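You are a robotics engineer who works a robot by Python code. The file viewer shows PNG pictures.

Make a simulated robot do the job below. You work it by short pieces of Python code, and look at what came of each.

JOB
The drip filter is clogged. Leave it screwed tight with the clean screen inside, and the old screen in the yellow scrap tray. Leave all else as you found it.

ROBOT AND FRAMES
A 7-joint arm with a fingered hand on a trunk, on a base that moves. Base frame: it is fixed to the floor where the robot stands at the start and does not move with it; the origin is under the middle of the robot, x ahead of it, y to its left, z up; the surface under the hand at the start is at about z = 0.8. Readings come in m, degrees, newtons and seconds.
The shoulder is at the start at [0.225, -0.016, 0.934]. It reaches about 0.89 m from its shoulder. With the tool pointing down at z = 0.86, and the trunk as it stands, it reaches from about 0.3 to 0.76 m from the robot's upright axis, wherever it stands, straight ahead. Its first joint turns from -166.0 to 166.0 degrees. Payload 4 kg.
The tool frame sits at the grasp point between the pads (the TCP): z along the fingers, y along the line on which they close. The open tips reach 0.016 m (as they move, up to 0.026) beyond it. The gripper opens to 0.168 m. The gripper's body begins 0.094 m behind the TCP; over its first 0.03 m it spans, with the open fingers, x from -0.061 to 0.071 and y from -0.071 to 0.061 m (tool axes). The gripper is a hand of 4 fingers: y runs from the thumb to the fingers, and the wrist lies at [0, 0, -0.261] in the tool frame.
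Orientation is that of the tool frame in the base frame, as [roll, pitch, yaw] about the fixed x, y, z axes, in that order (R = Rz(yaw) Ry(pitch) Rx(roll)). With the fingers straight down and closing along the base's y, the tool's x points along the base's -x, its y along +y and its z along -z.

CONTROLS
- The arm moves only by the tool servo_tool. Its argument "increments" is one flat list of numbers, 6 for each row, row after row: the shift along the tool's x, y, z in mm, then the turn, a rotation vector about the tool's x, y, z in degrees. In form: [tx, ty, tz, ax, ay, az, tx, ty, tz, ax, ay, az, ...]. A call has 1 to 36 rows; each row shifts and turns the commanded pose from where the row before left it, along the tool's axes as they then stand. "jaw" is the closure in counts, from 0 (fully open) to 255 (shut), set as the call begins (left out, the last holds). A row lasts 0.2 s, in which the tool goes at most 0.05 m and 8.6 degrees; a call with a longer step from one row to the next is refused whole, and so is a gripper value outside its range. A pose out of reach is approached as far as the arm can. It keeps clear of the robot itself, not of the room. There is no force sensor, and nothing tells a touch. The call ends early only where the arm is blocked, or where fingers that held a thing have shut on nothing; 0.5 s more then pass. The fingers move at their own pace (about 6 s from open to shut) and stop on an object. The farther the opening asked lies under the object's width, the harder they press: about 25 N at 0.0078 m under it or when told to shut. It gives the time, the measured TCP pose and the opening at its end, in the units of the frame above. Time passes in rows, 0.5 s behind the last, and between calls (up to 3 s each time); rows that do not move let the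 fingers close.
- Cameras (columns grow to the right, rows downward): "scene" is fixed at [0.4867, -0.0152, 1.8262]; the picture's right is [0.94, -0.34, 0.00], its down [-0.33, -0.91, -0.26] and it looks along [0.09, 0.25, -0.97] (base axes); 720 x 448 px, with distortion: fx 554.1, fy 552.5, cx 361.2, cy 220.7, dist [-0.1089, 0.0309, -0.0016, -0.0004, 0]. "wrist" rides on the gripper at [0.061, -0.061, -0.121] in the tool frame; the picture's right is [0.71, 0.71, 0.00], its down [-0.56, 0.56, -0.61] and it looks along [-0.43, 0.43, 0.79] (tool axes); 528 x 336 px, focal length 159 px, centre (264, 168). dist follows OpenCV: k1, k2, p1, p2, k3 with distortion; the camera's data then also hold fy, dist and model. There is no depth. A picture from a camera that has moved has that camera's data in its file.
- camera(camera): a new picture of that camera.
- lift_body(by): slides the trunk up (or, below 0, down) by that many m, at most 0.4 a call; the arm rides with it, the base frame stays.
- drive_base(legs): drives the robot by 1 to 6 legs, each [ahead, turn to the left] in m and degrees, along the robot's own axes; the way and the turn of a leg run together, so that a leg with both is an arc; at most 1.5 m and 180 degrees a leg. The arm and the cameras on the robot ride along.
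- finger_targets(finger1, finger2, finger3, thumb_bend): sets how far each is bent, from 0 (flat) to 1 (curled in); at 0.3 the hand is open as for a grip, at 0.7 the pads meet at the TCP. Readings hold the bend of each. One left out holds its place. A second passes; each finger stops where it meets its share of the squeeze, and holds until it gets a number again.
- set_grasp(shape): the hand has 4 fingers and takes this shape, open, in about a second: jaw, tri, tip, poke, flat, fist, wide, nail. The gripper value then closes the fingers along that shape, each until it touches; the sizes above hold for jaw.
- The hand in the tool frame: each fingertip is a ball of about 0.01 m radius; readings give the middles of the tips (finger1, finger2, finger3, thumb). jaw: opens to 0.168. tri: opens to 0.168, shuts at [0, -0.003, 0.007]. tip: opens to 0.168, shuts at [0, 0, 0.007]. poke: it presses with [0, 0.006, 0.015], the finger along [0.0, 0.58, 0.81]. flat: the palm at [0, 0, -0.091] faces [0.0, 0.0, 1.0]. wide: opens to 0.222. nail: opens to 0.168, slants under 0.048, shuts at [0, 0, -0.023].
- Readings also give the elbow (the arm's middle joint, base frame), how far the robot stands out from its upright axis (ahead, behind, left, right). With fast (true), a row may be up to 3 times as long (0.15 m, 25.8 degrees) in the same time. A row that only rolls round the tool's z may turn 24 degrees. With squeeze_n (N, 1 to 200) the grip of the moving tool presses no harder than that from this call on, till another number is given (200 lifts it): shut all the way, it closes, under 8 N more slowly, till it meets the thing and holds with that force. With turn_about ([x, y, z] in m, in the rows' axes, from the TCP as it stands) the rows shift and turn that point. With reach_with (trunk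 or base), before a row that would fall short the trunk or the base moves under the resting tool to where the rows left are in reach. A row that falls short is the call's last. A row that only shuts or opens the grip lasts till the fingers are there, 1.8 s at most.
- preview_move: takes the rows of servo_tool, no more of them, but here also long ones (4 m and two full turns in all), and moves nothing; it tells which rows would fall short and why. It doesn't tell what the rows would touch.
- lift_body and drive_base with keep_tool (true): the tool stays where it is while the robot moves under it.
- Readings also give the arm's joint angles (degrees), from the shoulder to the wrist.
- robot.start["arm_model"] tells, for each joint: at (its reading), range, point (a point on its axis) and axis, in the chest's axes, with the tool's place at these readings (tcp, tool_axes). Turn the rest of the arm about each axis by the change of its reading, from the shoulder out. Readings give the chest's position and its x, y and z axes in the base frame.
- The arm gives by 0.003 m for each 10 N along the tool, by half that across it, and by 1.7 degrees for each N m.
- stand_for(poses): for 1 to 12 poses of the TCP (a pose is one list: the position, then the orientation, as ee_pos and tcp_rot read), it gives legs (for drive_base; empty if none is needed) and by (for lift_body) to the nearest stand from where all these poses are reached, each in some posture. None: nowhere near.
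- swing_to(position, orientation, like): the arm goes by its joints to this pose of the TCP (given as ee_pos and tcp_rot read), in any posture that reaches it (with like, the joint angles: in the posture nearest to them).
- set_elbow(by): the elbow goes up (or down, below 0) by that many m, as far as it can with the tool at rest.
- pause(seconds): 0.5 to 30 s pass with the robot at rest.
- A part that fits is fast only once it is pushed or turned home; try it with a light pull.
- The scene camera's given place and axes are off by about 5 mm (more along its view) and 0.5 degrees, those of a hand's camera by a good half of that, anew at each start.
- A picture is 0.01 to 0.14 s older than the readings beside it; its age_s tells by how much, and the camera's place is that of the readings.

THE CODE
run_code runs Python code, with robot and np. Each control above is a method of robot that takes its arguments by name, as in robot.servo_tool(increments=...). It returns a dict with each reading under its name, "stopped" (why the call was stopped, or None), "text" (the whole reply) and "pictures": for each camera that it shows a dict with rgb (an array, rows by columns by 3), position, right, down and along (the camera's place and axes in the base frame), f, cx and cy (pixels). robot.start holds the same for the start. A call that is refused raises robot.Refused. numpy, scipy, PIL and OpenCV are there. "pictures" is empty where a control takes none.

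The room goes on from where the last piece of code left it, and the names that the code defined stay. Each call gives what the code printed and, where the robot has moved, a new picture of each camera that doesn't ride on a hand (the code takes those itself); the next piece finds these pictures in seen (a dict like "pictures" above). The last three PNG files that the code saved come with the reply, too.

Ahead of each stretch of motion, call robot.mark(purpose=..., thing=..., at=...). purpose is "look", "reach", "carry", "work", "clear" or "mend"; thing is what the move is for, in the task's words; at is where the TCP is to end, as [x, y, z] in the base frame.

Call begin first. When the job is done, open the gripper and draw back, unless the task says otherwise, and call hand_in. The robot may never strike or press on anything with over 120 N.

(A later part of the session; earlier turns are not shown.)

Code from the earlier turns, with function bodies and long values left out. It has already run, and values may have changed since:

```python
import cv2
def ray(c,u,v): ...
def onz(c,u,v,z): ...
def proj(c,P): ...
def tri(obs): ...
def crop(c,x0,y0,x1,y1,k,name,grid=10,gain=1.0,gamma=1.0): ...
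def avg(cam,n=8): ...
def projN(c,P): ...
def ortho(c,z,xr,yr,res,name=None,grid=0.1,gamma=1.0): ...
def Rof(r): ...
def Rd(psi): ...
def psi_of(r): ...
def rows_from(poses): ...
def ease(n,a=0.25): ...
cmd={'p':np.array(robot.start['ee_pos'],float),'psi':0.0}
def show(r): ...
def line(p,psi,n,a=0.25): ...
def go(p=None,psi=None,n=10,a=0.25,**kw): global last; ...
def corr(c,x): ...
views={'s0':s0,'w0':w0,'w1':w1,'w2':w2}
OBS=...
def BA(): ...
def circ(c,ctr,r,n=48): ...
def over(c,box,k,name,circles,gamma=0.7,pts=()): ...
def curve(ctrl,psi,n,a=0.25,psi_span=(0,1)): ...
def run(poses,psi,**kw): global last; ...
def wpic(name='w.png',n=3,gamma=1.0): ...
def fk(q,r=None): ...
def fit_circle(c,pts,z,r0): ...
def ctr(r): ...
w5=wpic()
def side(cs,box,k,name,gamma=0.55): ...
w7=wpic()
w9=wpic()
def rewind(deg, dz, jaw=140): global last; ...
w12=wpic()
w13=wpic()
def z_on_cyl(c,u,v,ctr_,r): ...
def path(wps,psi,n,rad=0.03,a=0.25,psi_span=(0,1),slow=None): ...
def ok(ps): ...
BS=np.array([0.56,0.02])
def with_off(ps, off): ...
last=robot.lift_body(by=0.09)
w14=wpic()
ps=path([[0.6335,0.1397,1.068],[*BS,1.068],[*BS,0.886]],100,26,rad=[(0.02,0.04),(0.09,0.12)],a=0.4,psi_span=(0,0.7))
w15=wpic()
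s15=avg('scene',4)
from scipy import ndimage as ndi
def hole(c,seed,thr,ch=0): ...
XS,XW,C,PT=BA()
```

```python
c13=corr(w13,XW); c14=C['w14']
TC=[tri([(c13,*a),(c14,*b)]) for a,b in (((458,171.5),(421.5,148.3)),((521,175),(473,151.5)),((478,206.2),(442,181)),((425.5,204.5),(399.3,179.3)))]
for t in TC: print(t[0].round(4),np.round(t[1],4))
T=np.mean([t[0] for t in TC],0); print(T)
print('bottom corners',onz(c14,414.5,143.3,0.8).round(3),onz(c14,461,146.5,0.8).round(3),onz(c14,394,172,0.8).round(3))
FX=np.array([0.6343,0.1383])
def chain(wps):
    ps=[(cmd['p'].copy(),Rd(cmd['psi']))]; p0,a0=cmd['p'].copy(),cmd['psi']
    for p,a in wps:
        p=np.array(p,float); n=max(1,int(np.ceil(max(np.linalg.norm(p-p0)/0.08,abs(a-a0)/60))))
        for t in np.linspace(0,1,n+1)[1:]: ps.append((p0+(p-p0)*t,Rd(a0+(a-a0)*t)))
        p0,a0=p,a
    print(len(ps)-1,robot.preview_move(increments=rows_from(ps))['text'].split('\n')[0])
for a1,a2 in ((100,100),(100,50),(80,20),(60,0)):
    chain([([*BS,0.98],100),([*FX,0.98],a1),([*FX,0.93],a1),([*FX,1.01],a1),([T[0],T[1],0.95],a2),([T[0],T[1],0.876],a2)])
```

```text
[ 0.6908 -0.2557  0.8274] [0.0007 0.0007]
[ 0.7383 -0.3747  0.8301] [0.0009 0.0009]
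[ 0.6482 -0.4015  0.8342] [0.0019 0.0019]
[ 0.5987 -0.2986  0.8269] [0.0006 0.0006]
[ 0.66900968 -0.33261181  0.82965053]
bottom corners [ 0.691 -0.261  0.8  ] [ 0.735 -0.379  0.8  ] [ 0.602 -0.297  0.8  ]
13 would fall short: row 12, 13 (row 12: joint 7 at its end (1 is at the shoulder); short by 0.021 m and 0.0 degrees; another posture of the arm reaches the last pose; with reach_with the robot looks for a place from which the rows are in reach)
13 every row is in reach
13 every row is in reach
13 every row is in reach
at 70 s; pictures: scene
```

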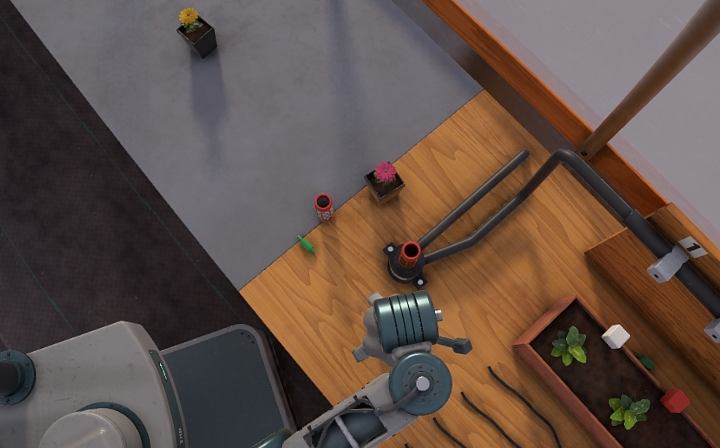

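```python
robot.mark(purpose='clear',thing='drip filter bowl',at=[0.56,0.02,0.887])
last=robot.servo_tool(increments=[0]*6,jaw=145); show(last)
w16=avg('wrist',2)
robot.mark(purpose='reach',thing='old screen',at=[0.6343,0.1383,0.93])
cmd['p']=np.array([0.5602,0.0204,0.8862])
ps=path([[0.5602,0.0204,0.992],[*FX,0.992],[*FX,0.93]],85,22,rad=[(0.055,0.06),(0.06,0.03)],a=0.3,psi_span=(0.2,0.8))
ok(ps); run(ps,85); print(fk(last['joint angles'],last)[0])
w17=wpic()
side([w16,w17],(215,75,315,215),8,'a.png')
x,uv=fit_circle(corr(w17,XW),hole(w17,projN(corr(w17,XW),PT['old']),90),0.9414,0.012); print(x,uv)
```

```text
{'time_s': 72.3, 'stopped': None, 'ee_pos': [0.56, 0.0203, 0.8856], 'tcp_rot': [179.7, -0.1, -79.9], 'grip_width': 0.0725, 'bend': [0.53, 0.53, 0.53, 0.53], 'joint angles': [80.8, -94.2, 79.3, 11.0, -67.5, 90.0, -109.2], 'trunk travel left (down, up)': [-0.585, 0.005], 'robot x, y, heading': [-0.0021, -0.0006, 0.0]} psi 100.1
  tips [[0.0457, -0.0003, 0.0073], [-0.0003, 0.0448, 0.0065], [-0.0458, -0.0005, 0.0064], [0.0003, -0.0463, 0.0065]]
len 0.270 max step 15.7 mm 1.5 deg
every row is in reach
fingertips at the last pose, as now bent (base frame): [[0.631, 0.092, 0.923], [0.59, 0.142, 0.923], [0.639, 0.184, 0.924], [0.68, 0.134, 0.923]]
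{'time_s': 77.1, 'stopped': None, 'ee_pos': [0.6345, 0.1384, 0.9296], 'tcp_rot': [179.9, -0.1, -95.0], 'grip_width': 0.0725, 'bend': [0.53, 0.53, 0.53, 0.53], 'joint angles': [45.1, -68.3, 69.7, 20.4, -46.7, 90.0, -105.0], 'trunk travel left (down, up)': [-0.585, 0.005], 'robot x, y, heading': [-0.0021, -0.0006, 0.0]} psi 85.0
  tips [[0.0457, -0.0003, 0.0073], [-0.0003, 0.0448, 0.0065], [-0.0458, -0.0005, 0.0064], [0.0003, -0.0463, 0.0065]]
[0.63474105 0.13786378 0.93006878]
[0.63495435 0.13631692 0.01117086] [264.59675404 168.45828166]
at 77 s; pictures: scene, w.png, a.png
```

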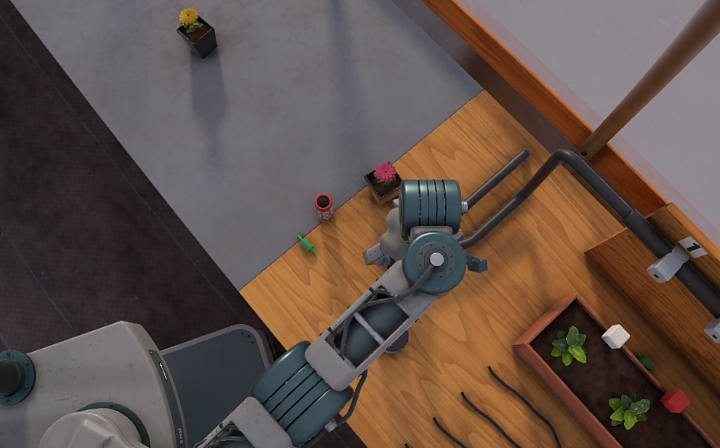

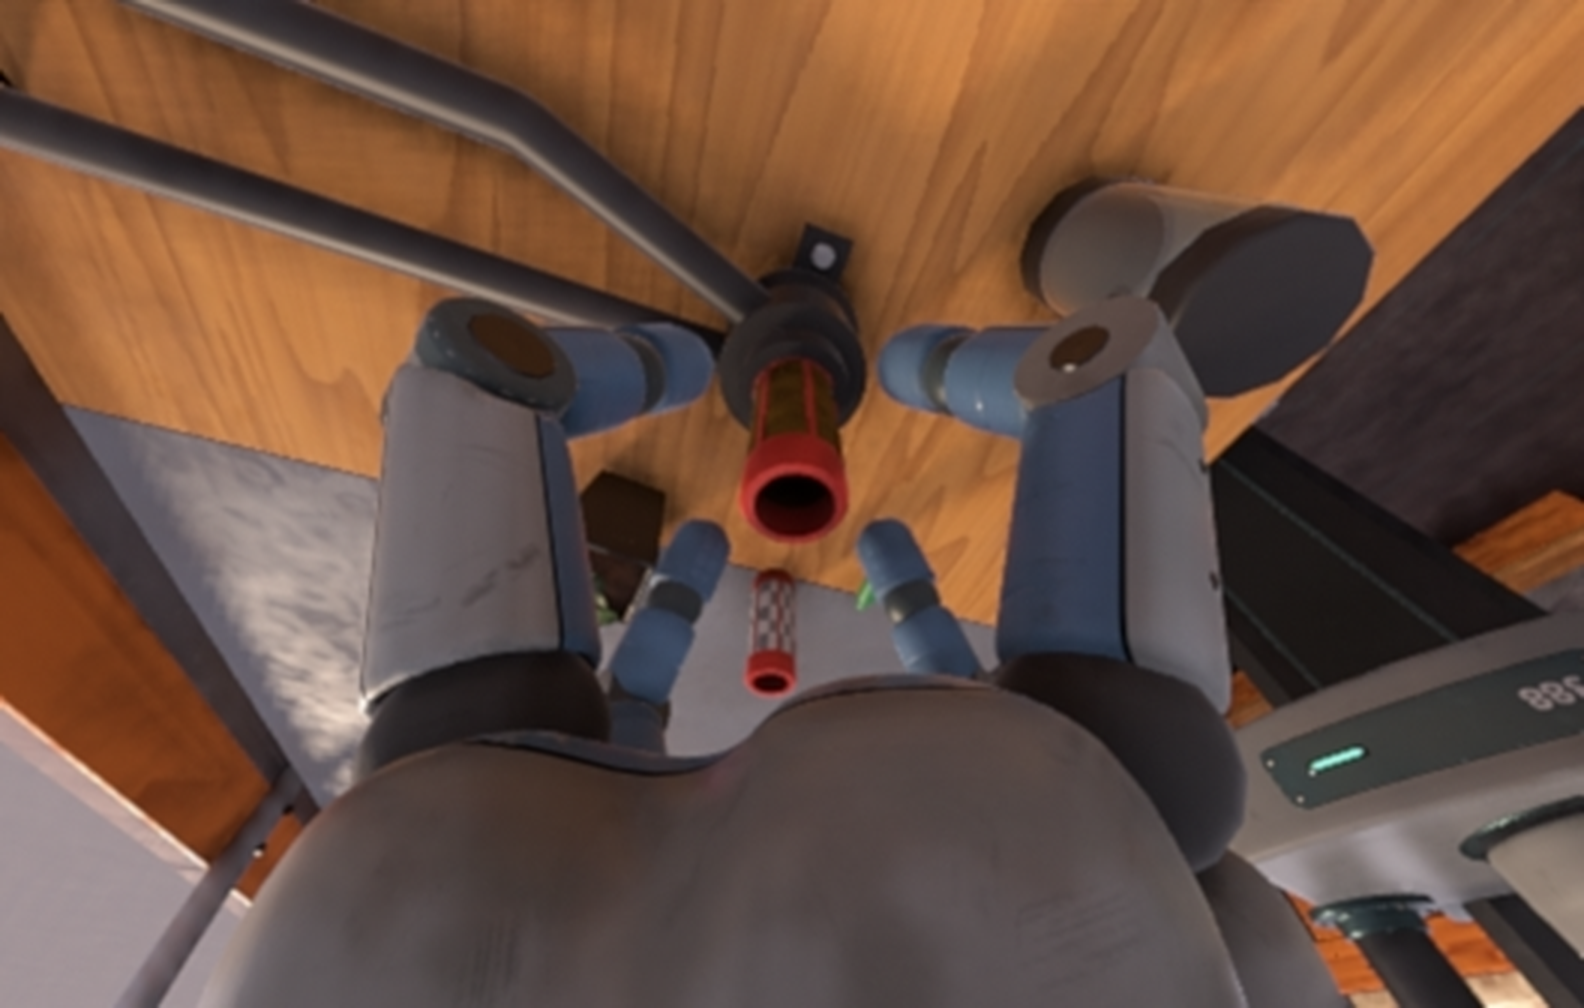

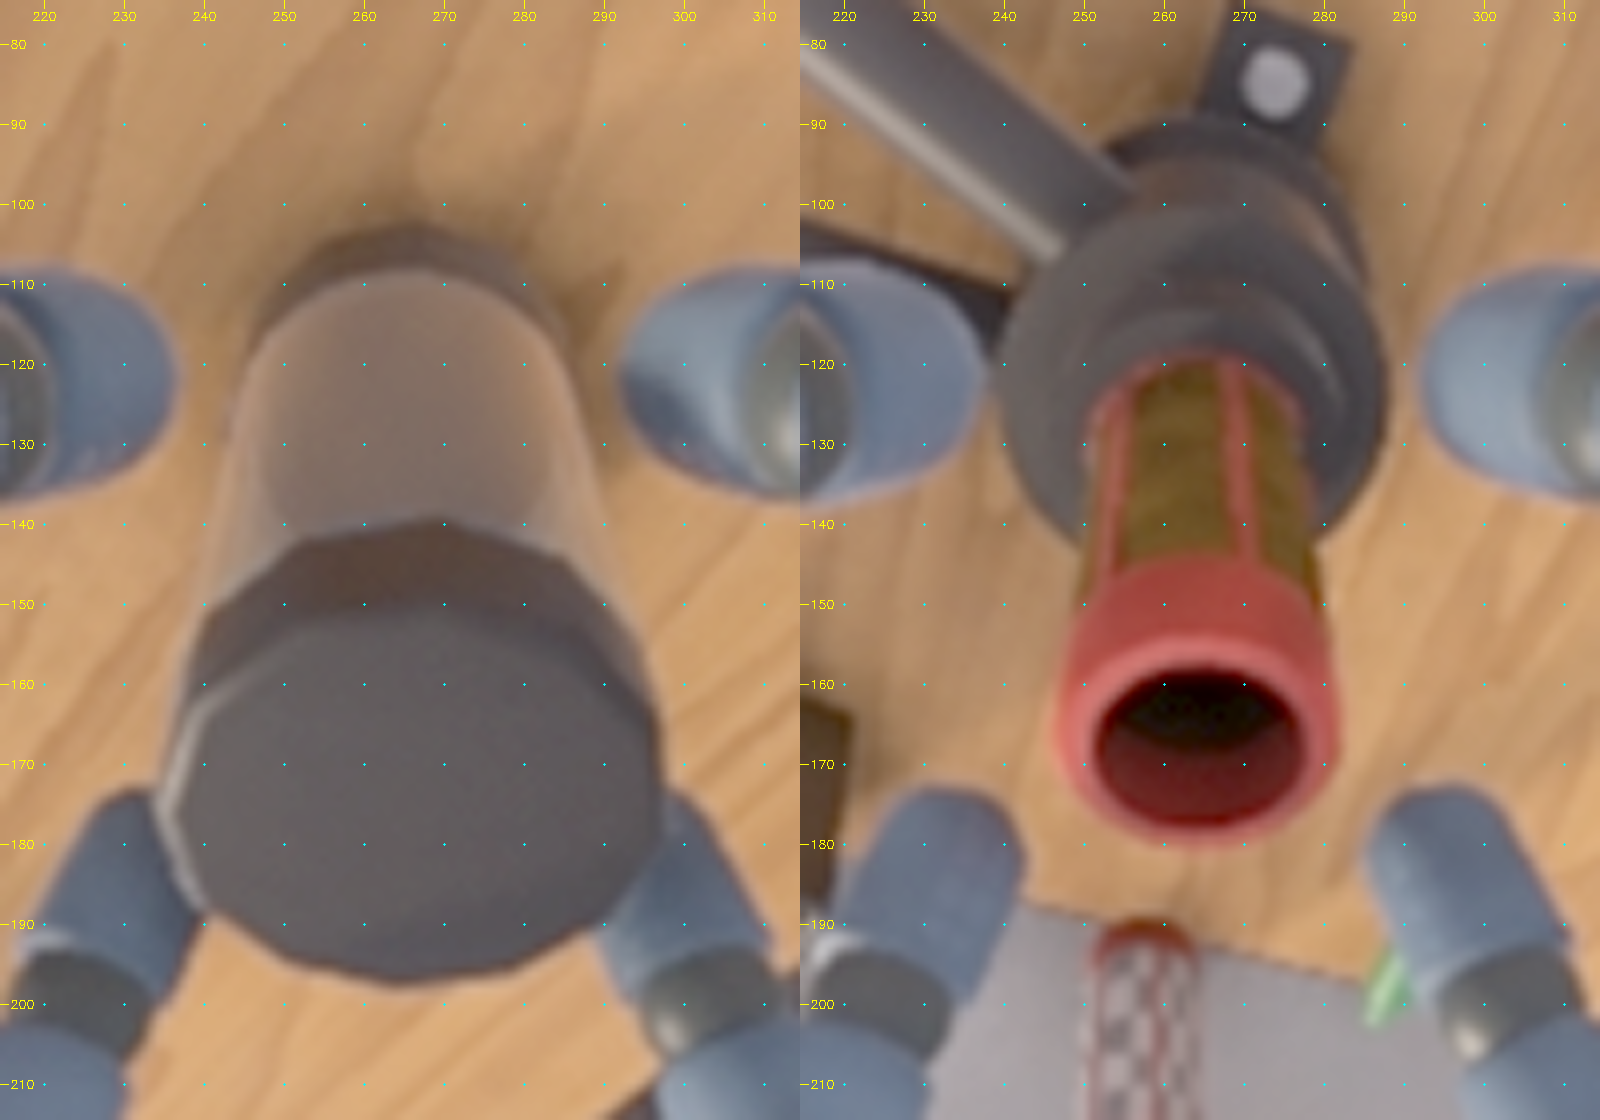

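```python
last=robot.servo_tool(increments=[0]*6,jaw=255); show(last); Pold=ctr(last)
w18=avg('wrist',3)
side([w17,w18],(215,75,315,215),8,'a.png')
views['w17']=w17
x,uv=fit_circle(corr(w17,XW),hole(w17,(264,168),90),0.9414,0.012); OBS['old'].append(('w17',*uv))
x,uv=fit_circle(corr(w17,XW),hole(w17,(256.5,227),110),0.885,0.012); print(x,uv); OBS['scr'].append(('w17',*uv))
OBS['b2']+=[('w17',274,84.8)]
XS,XW,C,PT=BA()
S=PT['scr']
over(C['w5'],(370,25,485,90),12,'b.png',[(S,0.015),([S[0],S[1],0.80],0.014),([S[0],S[1],0.795],0.014)])
over(C['w17'],(240,180,275,240),14,'c.png',[(S,0.015),([S[0],S[1],0.80],0.014),([S[0],S[1],0.795],0.014)])
```

```text
{'time_s': 79.6, 'stopped': None, 'ee_pos': [0.6344, 0.1384, 0.9298], 'tcp_rot': [179.9, -0.1, -95.0], 'grip_width': 0.029, 'bend': [0.64, 0.64, 0.65, 0.63], 'joint angles': [45.1, -68.3, 69.7, 20.4, -46.7, 90.0, -105.0], 'trunk travel left (down, up)': [-0.585, 0.005], 'robot x, y, heading': [-0.0021, -0.0006, 0.0]} psi 85.0
  tips [[0.0232, -0.0008, 0.0065], [-0.0003, 0.0232, 0.0057], [-0.0218, 0.0003, 0.0063], [-0.0002, -0.0218, 0.0045]]
  held centre (tool) mm [ 0.7  0.7 22.5] base [0.6336 0.1377 0.9241] fk [0.6347 0.1378 0.9301]
[0.52837651 0.28399044 0.00997835] [256.37820327 227.28234075]
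cost 26.094637044347525 scene [ 0.0033 -0.0033 -0.0077] [0.13 0.01 0.  ] wrist [-0.0001  0.001   0.0024] [-0.08 -0.04  0.06]
top [0.6343 0.1382 0.9632] [0.0004 0.0004 0.0025]
b1 [0.6192 0.1766 0.8089] [0.0004 0.0004 0.0029]
b2 [0.6493 0.0987 0.8089] [0.0004 0.0004 0.0029]
scr [0.5277 0.2862 0.8851] [0.0006 0.0006 0.0026]
old [0.6344 0.1376 0.9413] [0.0004 0.0006 0.0025]
at 80 s; pictures: scene, a.png, b.png, c.png
```

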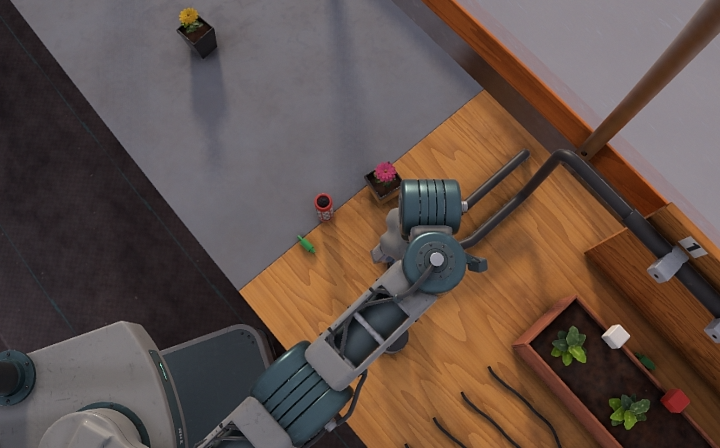

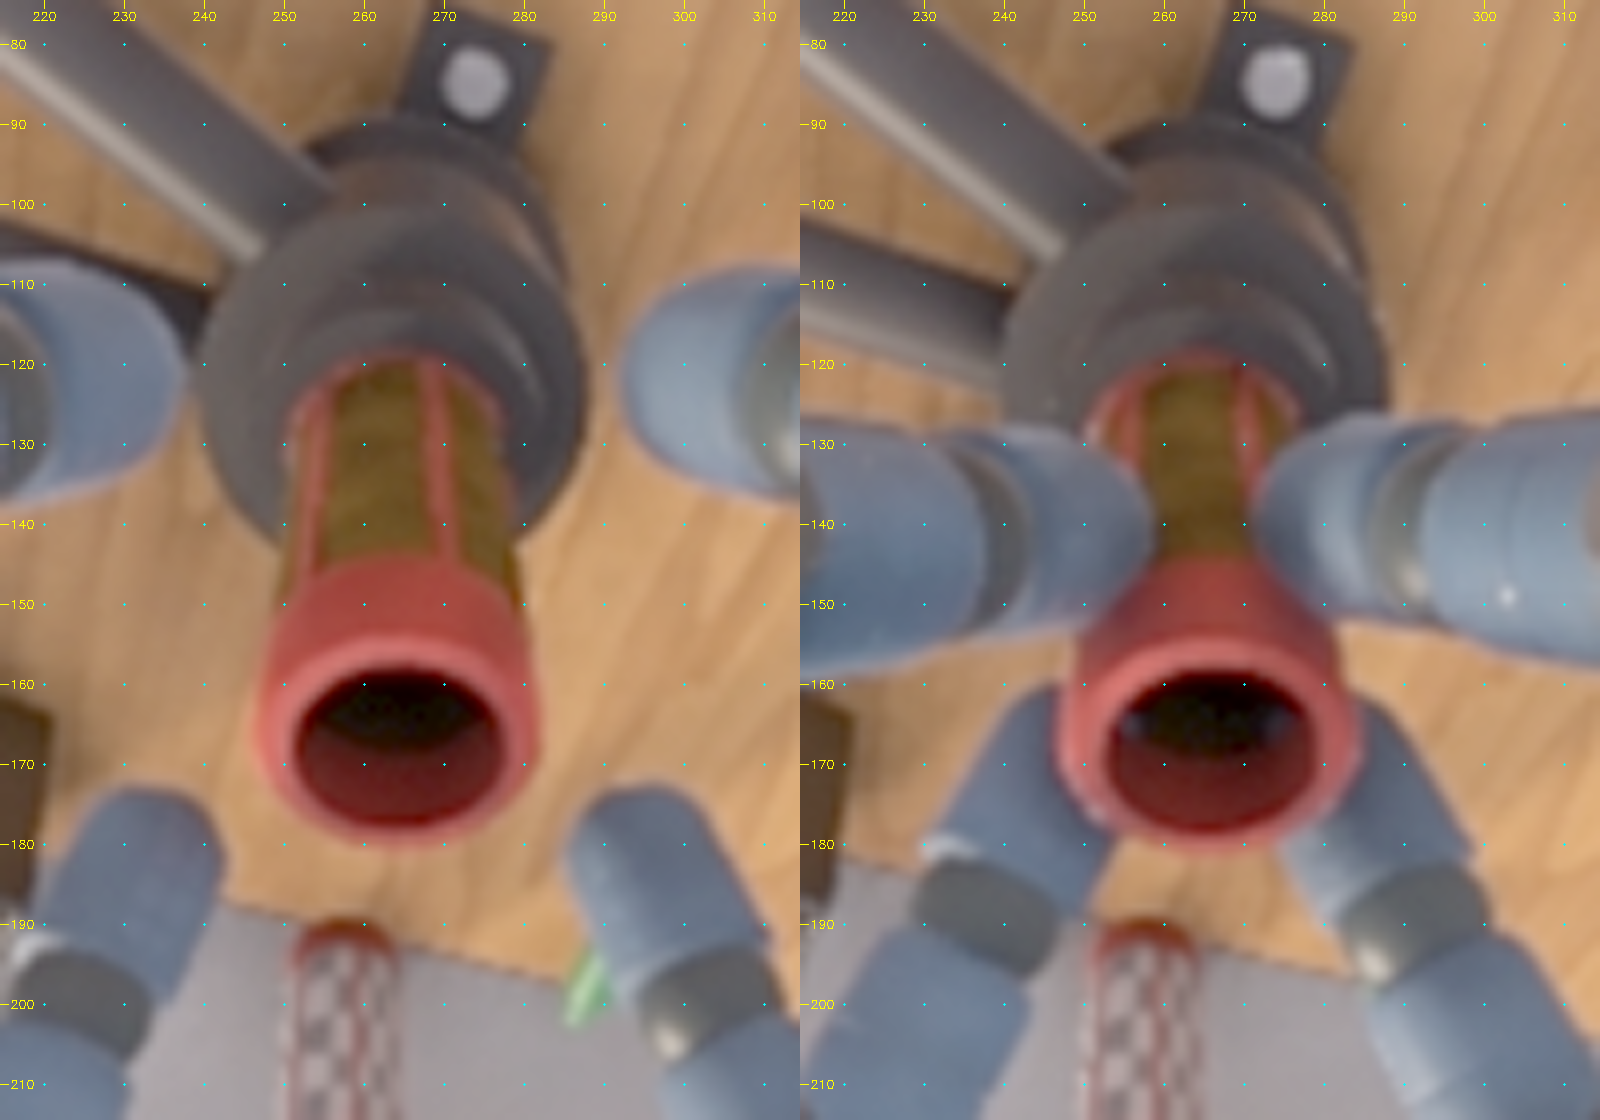

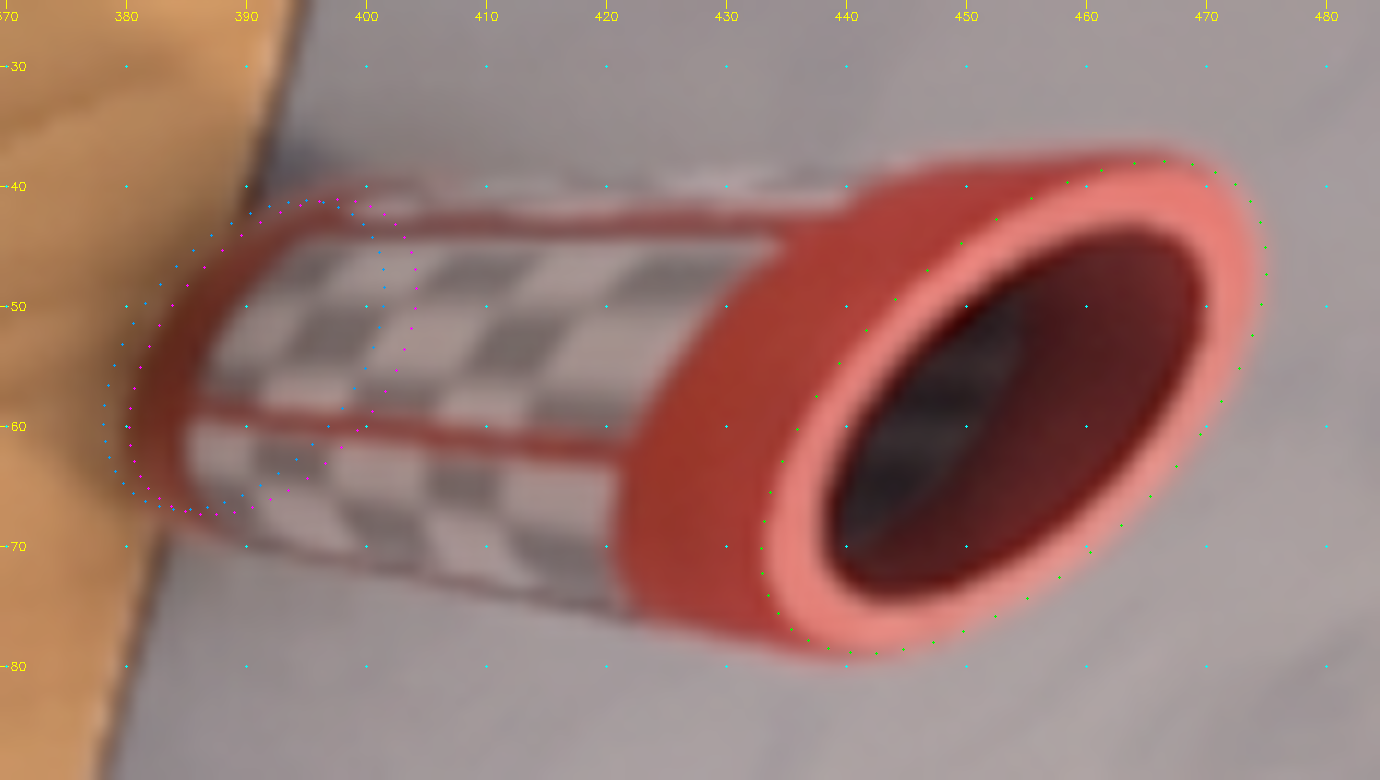

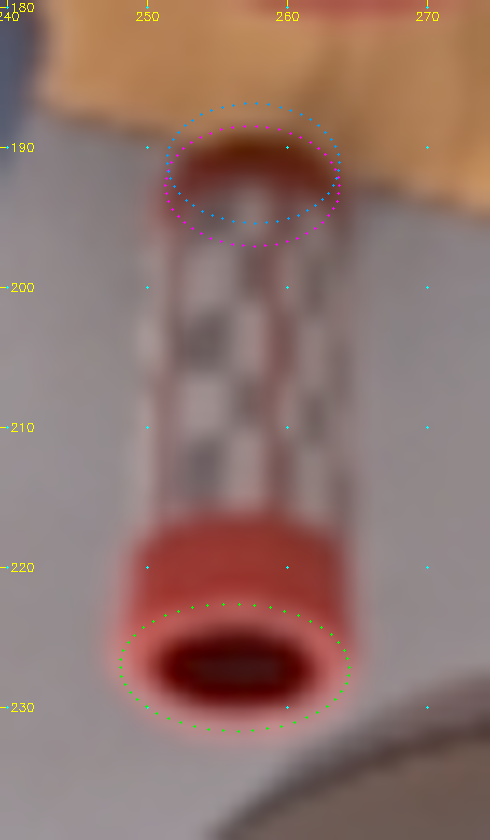

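```python
TP=np.array([0.682,-0.318])
robot.mark(purpose='carry',thing='old screen',at=[0.682,-0.318,0.877])
ps=path([[*FX,1.012],[*TP,1.0],[*TP,0.918]],45,30,rad=[(0.055,0.10),(0.17,0.07)],a=0.35,psi_span=(0.08,0.85))
ok(ps); run(ps,45); ctr(last)
w19=wpic()
side([w18,w19],(205,55,325,215),6,'a.png')
ortho(corr(w19,XW),0.805,(0.55,0.8),(-0.46,-0.2),0.0003,'b.png',grid=0.02);
```

```text
len 0.558 max step 24.9 mm 2.3 deg
every row is in reach
fingertips at the last pose, as now bent (base frame): [[0.666, -0.334, 0.911], [0.666, -0.302, 0.911], [0.698, -0.303, 0.911], [0.697, -0.333, 0.912]]
{'time_s': 86.1, 'stopped': None, 'ee_pos': [0.6824, -0.319, 0.9191], 'tcp_rot': [180.0, -0.1, -134.9], 'grip_width': 0.0288, 'bend': [0.64, 0.64, 0.64, 0.63], 'joint angles': [39.2, -11.7, 72.9, 17.1, -31.6, 90.1, -131.0], 'trunk travel left (down, up)': [-0.585, 0.005], 'robot x, y, heading': [-0.0021, -0.0006, 0.0]} psi 45.1
  tips [[0.0217, 0.0, 0.0058], [-0.0003, 0.0232, 0.0057], [-0.0218, 0.0003, 0.0063], [0.0001, -0.0204, 0.0064]]
  held centre (tool) mm [-0.   1.4 21.8] base [ 0.6814 -0.318   0.913 ] fk [ 0.6829 -0.317   0.918 ]
at 86 s; pictures: scene, w.png, a.png, b.png
```

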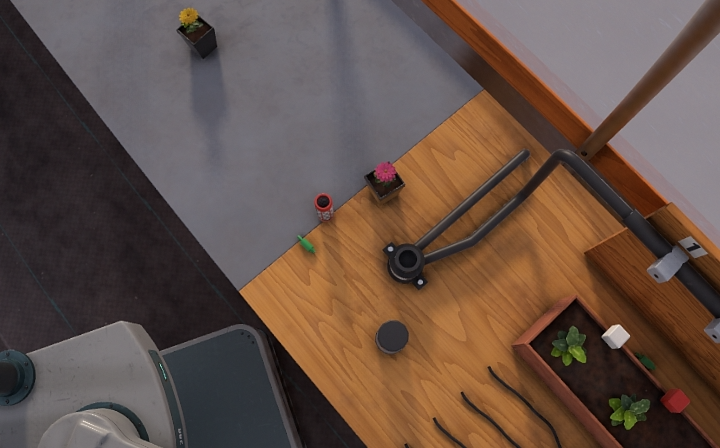

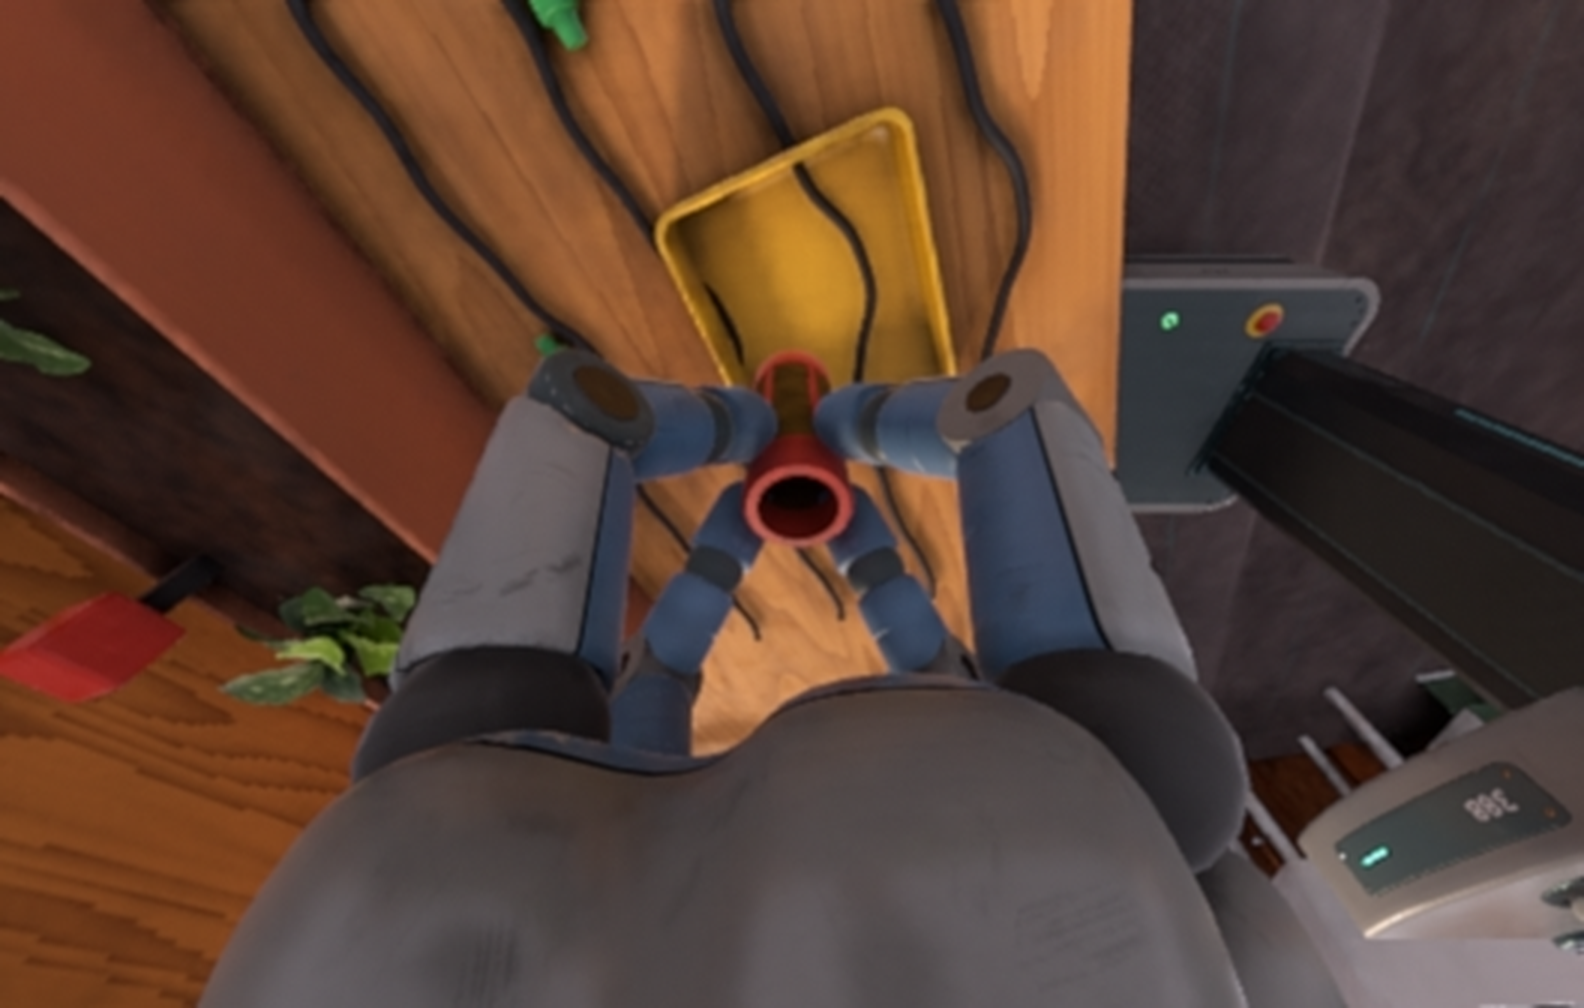

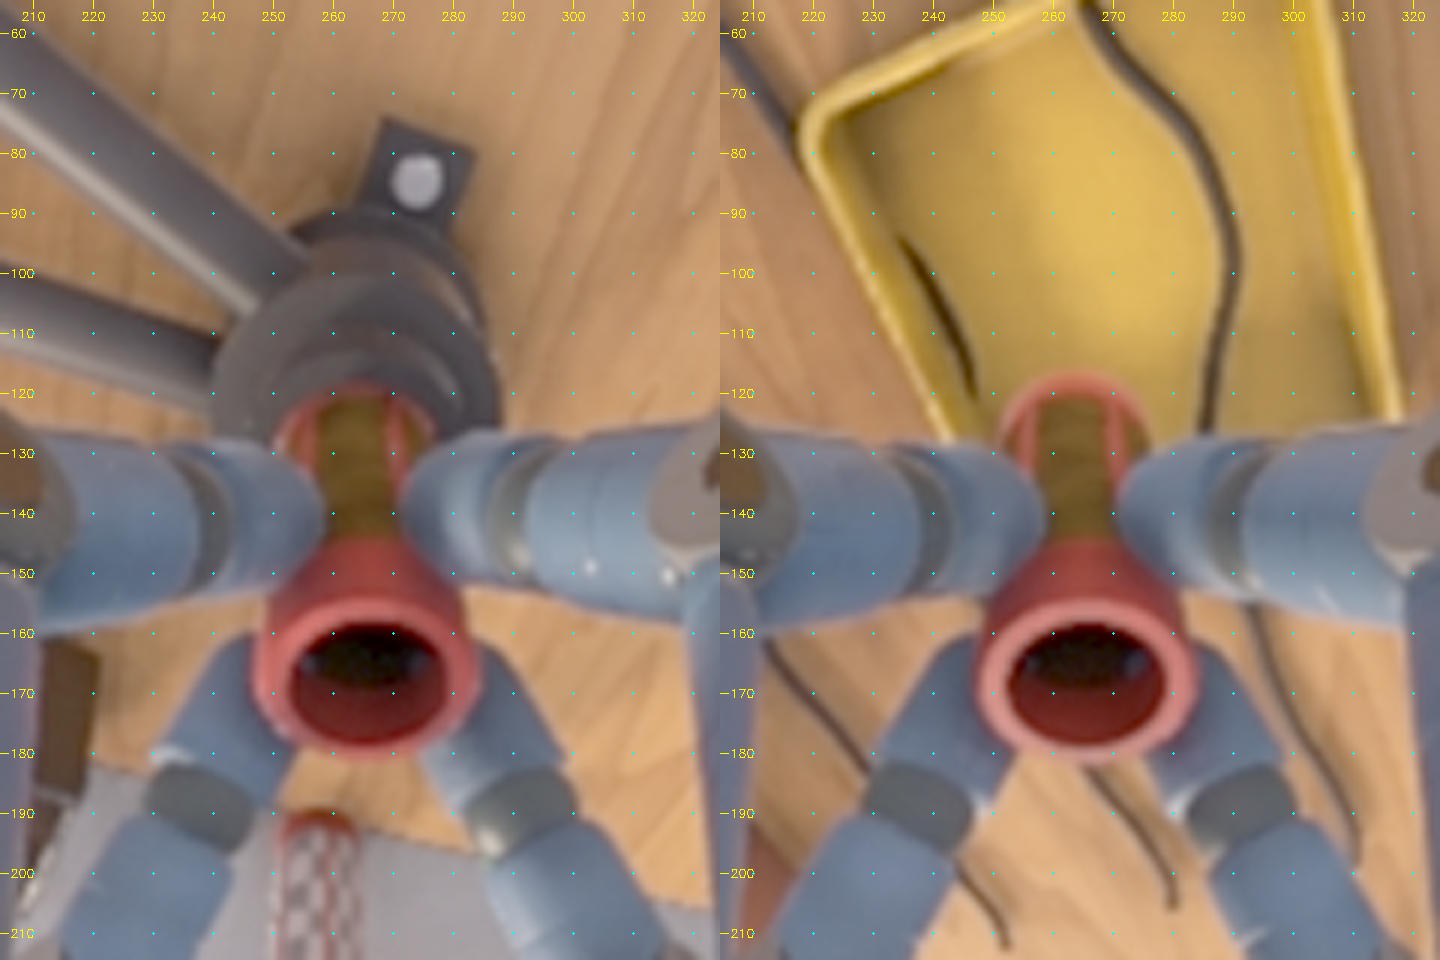

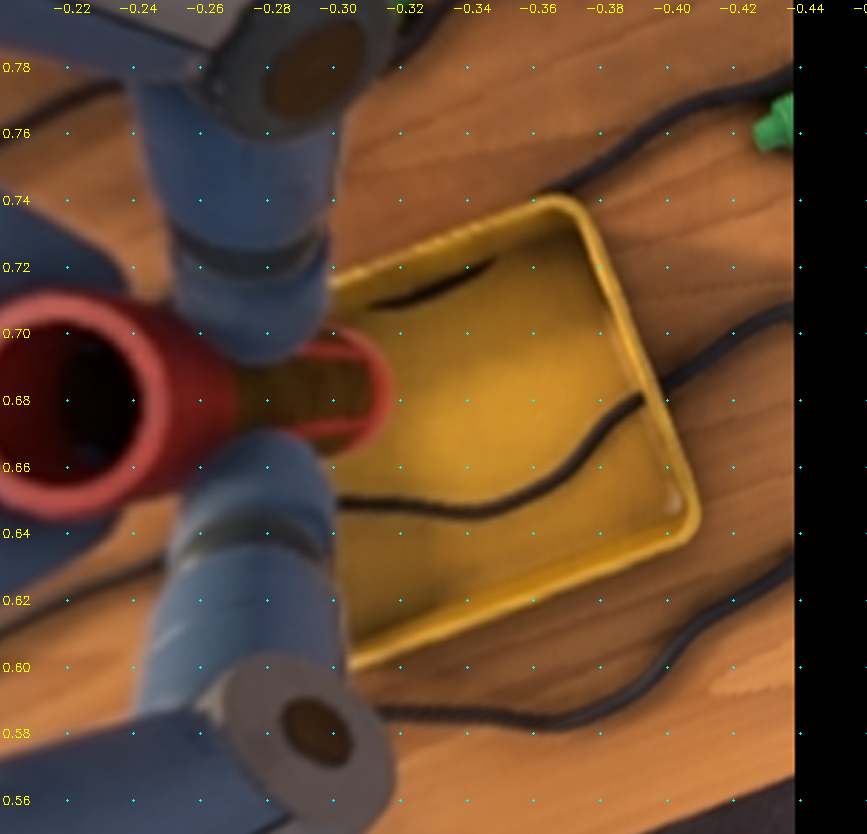

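```python
ps=curve([[0.676,-0.33,0.905],[0.675,-0.33,0.89],[0.675,-0.33,0.8735]],45,9,a=0.45)
ok(ps); run(ps,45); ctr(last)
w20=wpic(); s20=avg('scene',5)
side([w19,w20],(205,55,325,215),6,'a.png')
crop(s20,365,230,445,360,9,'c.png',gamma=0.5);
```

```text
every row is in reach
fingertips at the last pose, as now bent (base frame): [[0.66, -0.346, 0.867], [0.659, -0.314, 0.867], [0.691, -0.315, 0.867], [0.69, -0.345, 0.867]]
{'time_s': 88.4, 'stopped': None, 'ee_pos': [0.6761, -0.3311, 0.875], 'tcp_rot': [180.0, 0.0, -134.9], 'grip_width': 0.0289, 'bend': [0.64, 0.64, 0.65, 0.63], 'joint angles': [41.9, -13.3, 82.2, 7.7, -35.2, 90.1, -128.5], 'trunk travel left (down, up)': [-0.585, 0.005], 'robot x, y, heading': [-0.0021, -0.0006, 0.0]} psi 45.1
  tips [[0.0217, 0.0, 0.0058], [-0.0003, 0.0232, 0.0057], [-0.0218, 0.0003, 0.0063], [0.0001, -0.0204, 0.0064]]
  held centre (tool) mm [-0.   1.4 21.8] base [ 0.6751 -0.3301  0.869 ] fk [ 0.6764 -0.3293  0.876 ]
at 88 s; pictures: scene, w.png, a.png, c.png
```

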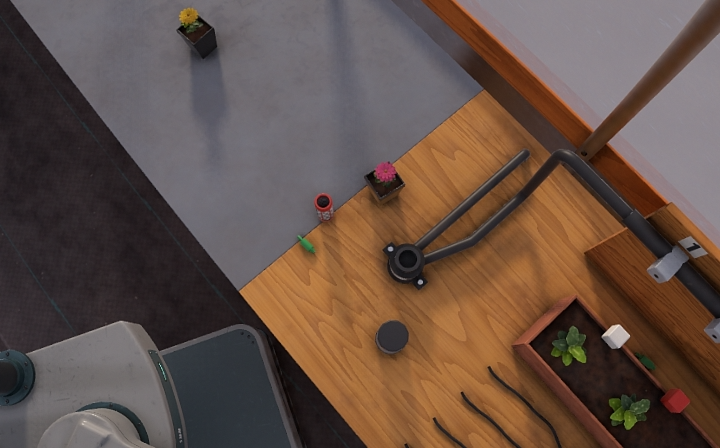

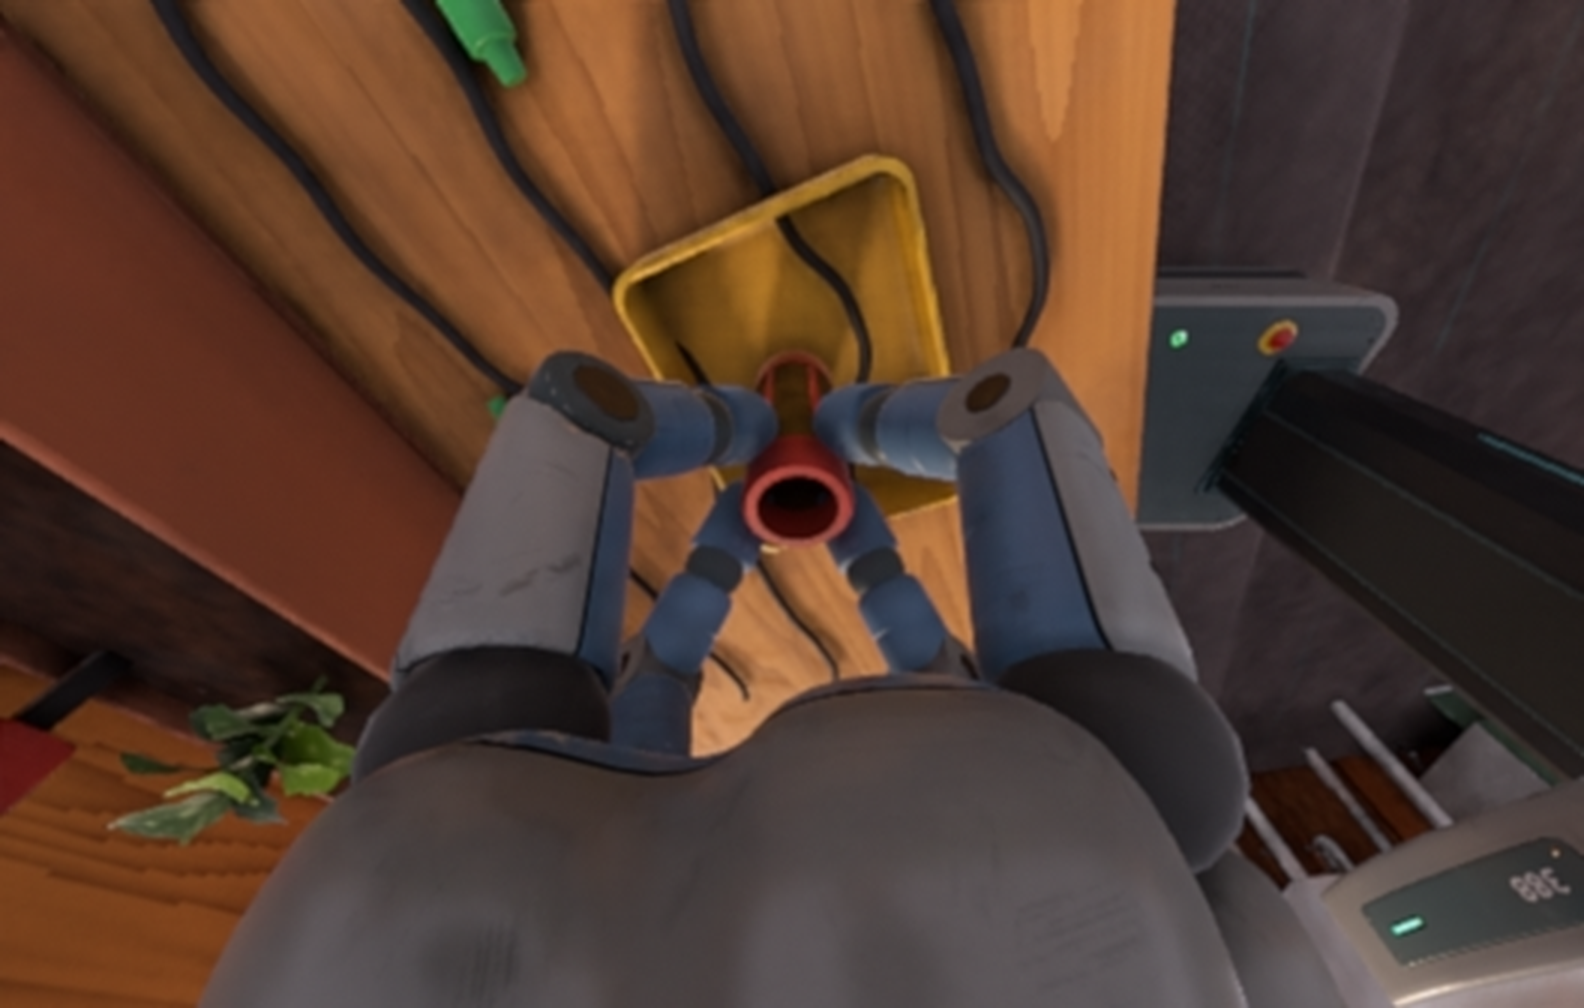

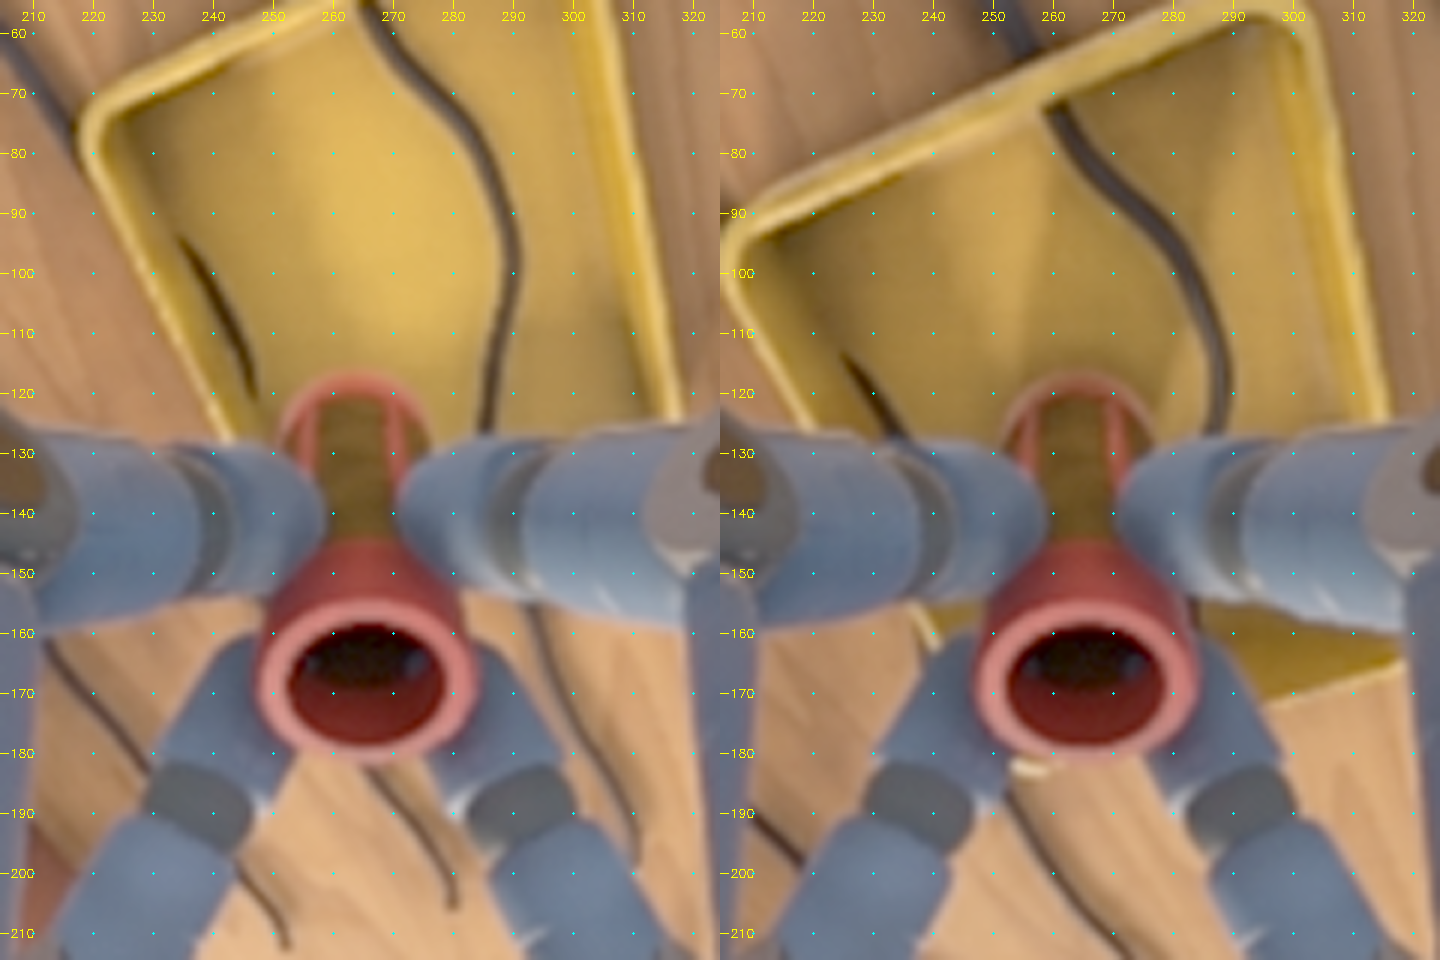

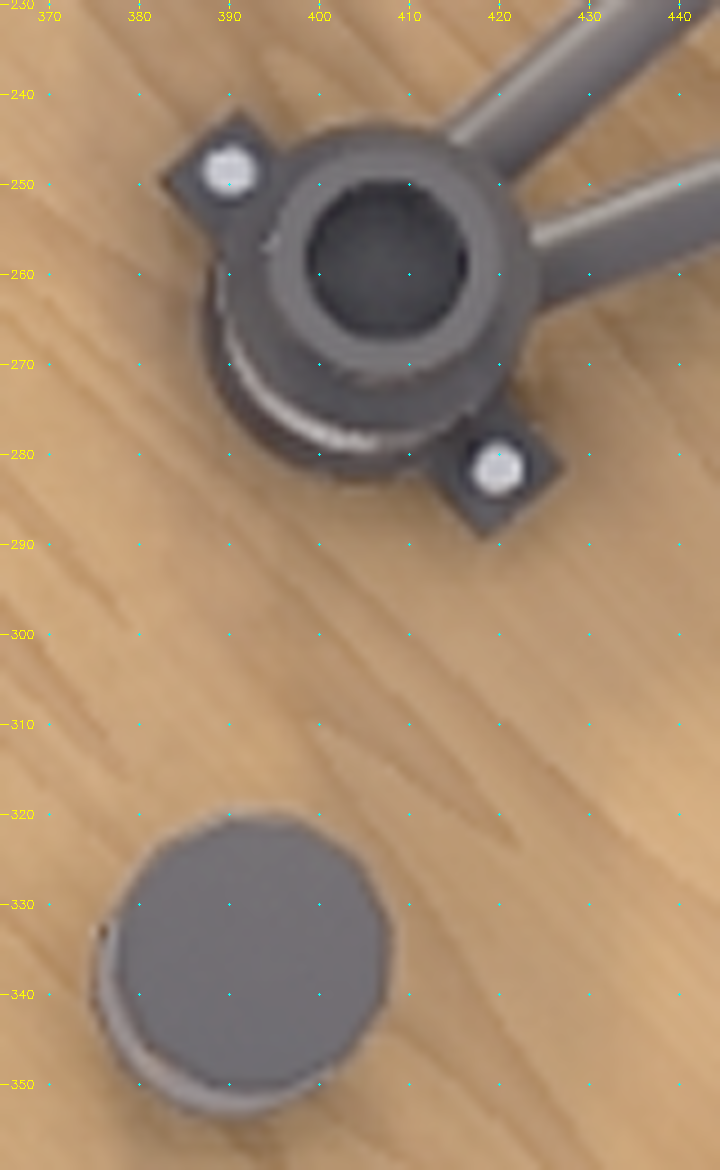

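```python
robot.mark(purpose='clear',thing='old screen',at=[0.675,-0.33,0.874])
last=robot.servo_tool(increments=[0]*6,jaw=165); show(last)
w21=avg('wrist',2)
SC=np.array([0.5277,0.2862])
robot.mark(purpose='reach',thing='clean screen',at=[0.5277,0.2862,0.8736])
cmd['p']=np.array([0.6753,-0.33,0.8737])
ps=path([[0.6753,-0.33,0.975],[*SC,0.975],[*SC,0.8736]],47,34,rad=[(0.06,0.15),(0.12,0.06)],a=0.35)
ok(ps); run(ps,47); print(fk(last['joint angles'],last)[0])
w22=wpic()
side([w17,w21,w22],(225,75,305,215),7,'a.png')
x,uv=fit_circle(corr(w22,XW),hole(w22,projN(corr(w22,XW),PT['scr']),90),0.8851,0.012); print(x,uv)
```

```text
{'time_s': 89.7, 'stopped': None, 'ee_pos': [0.6762, -0.3305, 0.8738], 'tcp_rot': [180.0, -0.1, -134.9], 'grip_width': 0.0601, 'bend': [0.56, 0.56, 0.56, 0.56], 'joint angles': [42.0, -13.3, 82.6, 7.4, -35.3, 90.1, -128.4], 'trunk travel left (down, up)': [-0.585, 0.005], 'robot x, y, heading': [-0.0021, -0.0006, 0.0]} psi 45.1
  tips [[0.0391, 0.0002, 0.0065], [-0.0003, 0.0393, 0.0066], [-0.0392, 0.0, 0.0062], [-0.0002, -0.0391, 0.0075]]
len 0.772 max step 30.5 mm 0.1 deg
every row is in reach
fingertips at the last pose, as now bent (base frame): [[0.501, 0.258, 0.867], [0.499, 0.313, 0.867], [0.554, 0.315, 0.867], [0.556, 0.26, 0.866]]
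{'time_s': 96.8, 'stopped': None, 'ee_pos': [0.527, 0.2858, 0.8726], 'tcp_rot': [-180.0, 0.2, -133.3], 'grip_width': 0.0599, 'bend': [0.56, 0.56, 0.56, 0.56], 'joint angles': [48.2, -93.2, 83.0, 7.0, -29.7, 90.0, -62.1], 'trunk travel left (down, up)': [-0.585, 0.005], 'robot x, y, heading': [-0.0021, -0.0006, 0.0]} psi 46.7
  tips [[0.0391, 0.0002, 0.0065], [-0.0003, 0.0393, 0.0066], [-0.0392, 0.0, 0.0062], [-0.0002, -0.0391, 0.0075]]
[0.52755908 0.28400071 0.87250122]
[0.52662126 0.28694227 0.01096545] [264.15292983 169.06014349]
at 97 s; pictures: scene, w.png, a.png
```

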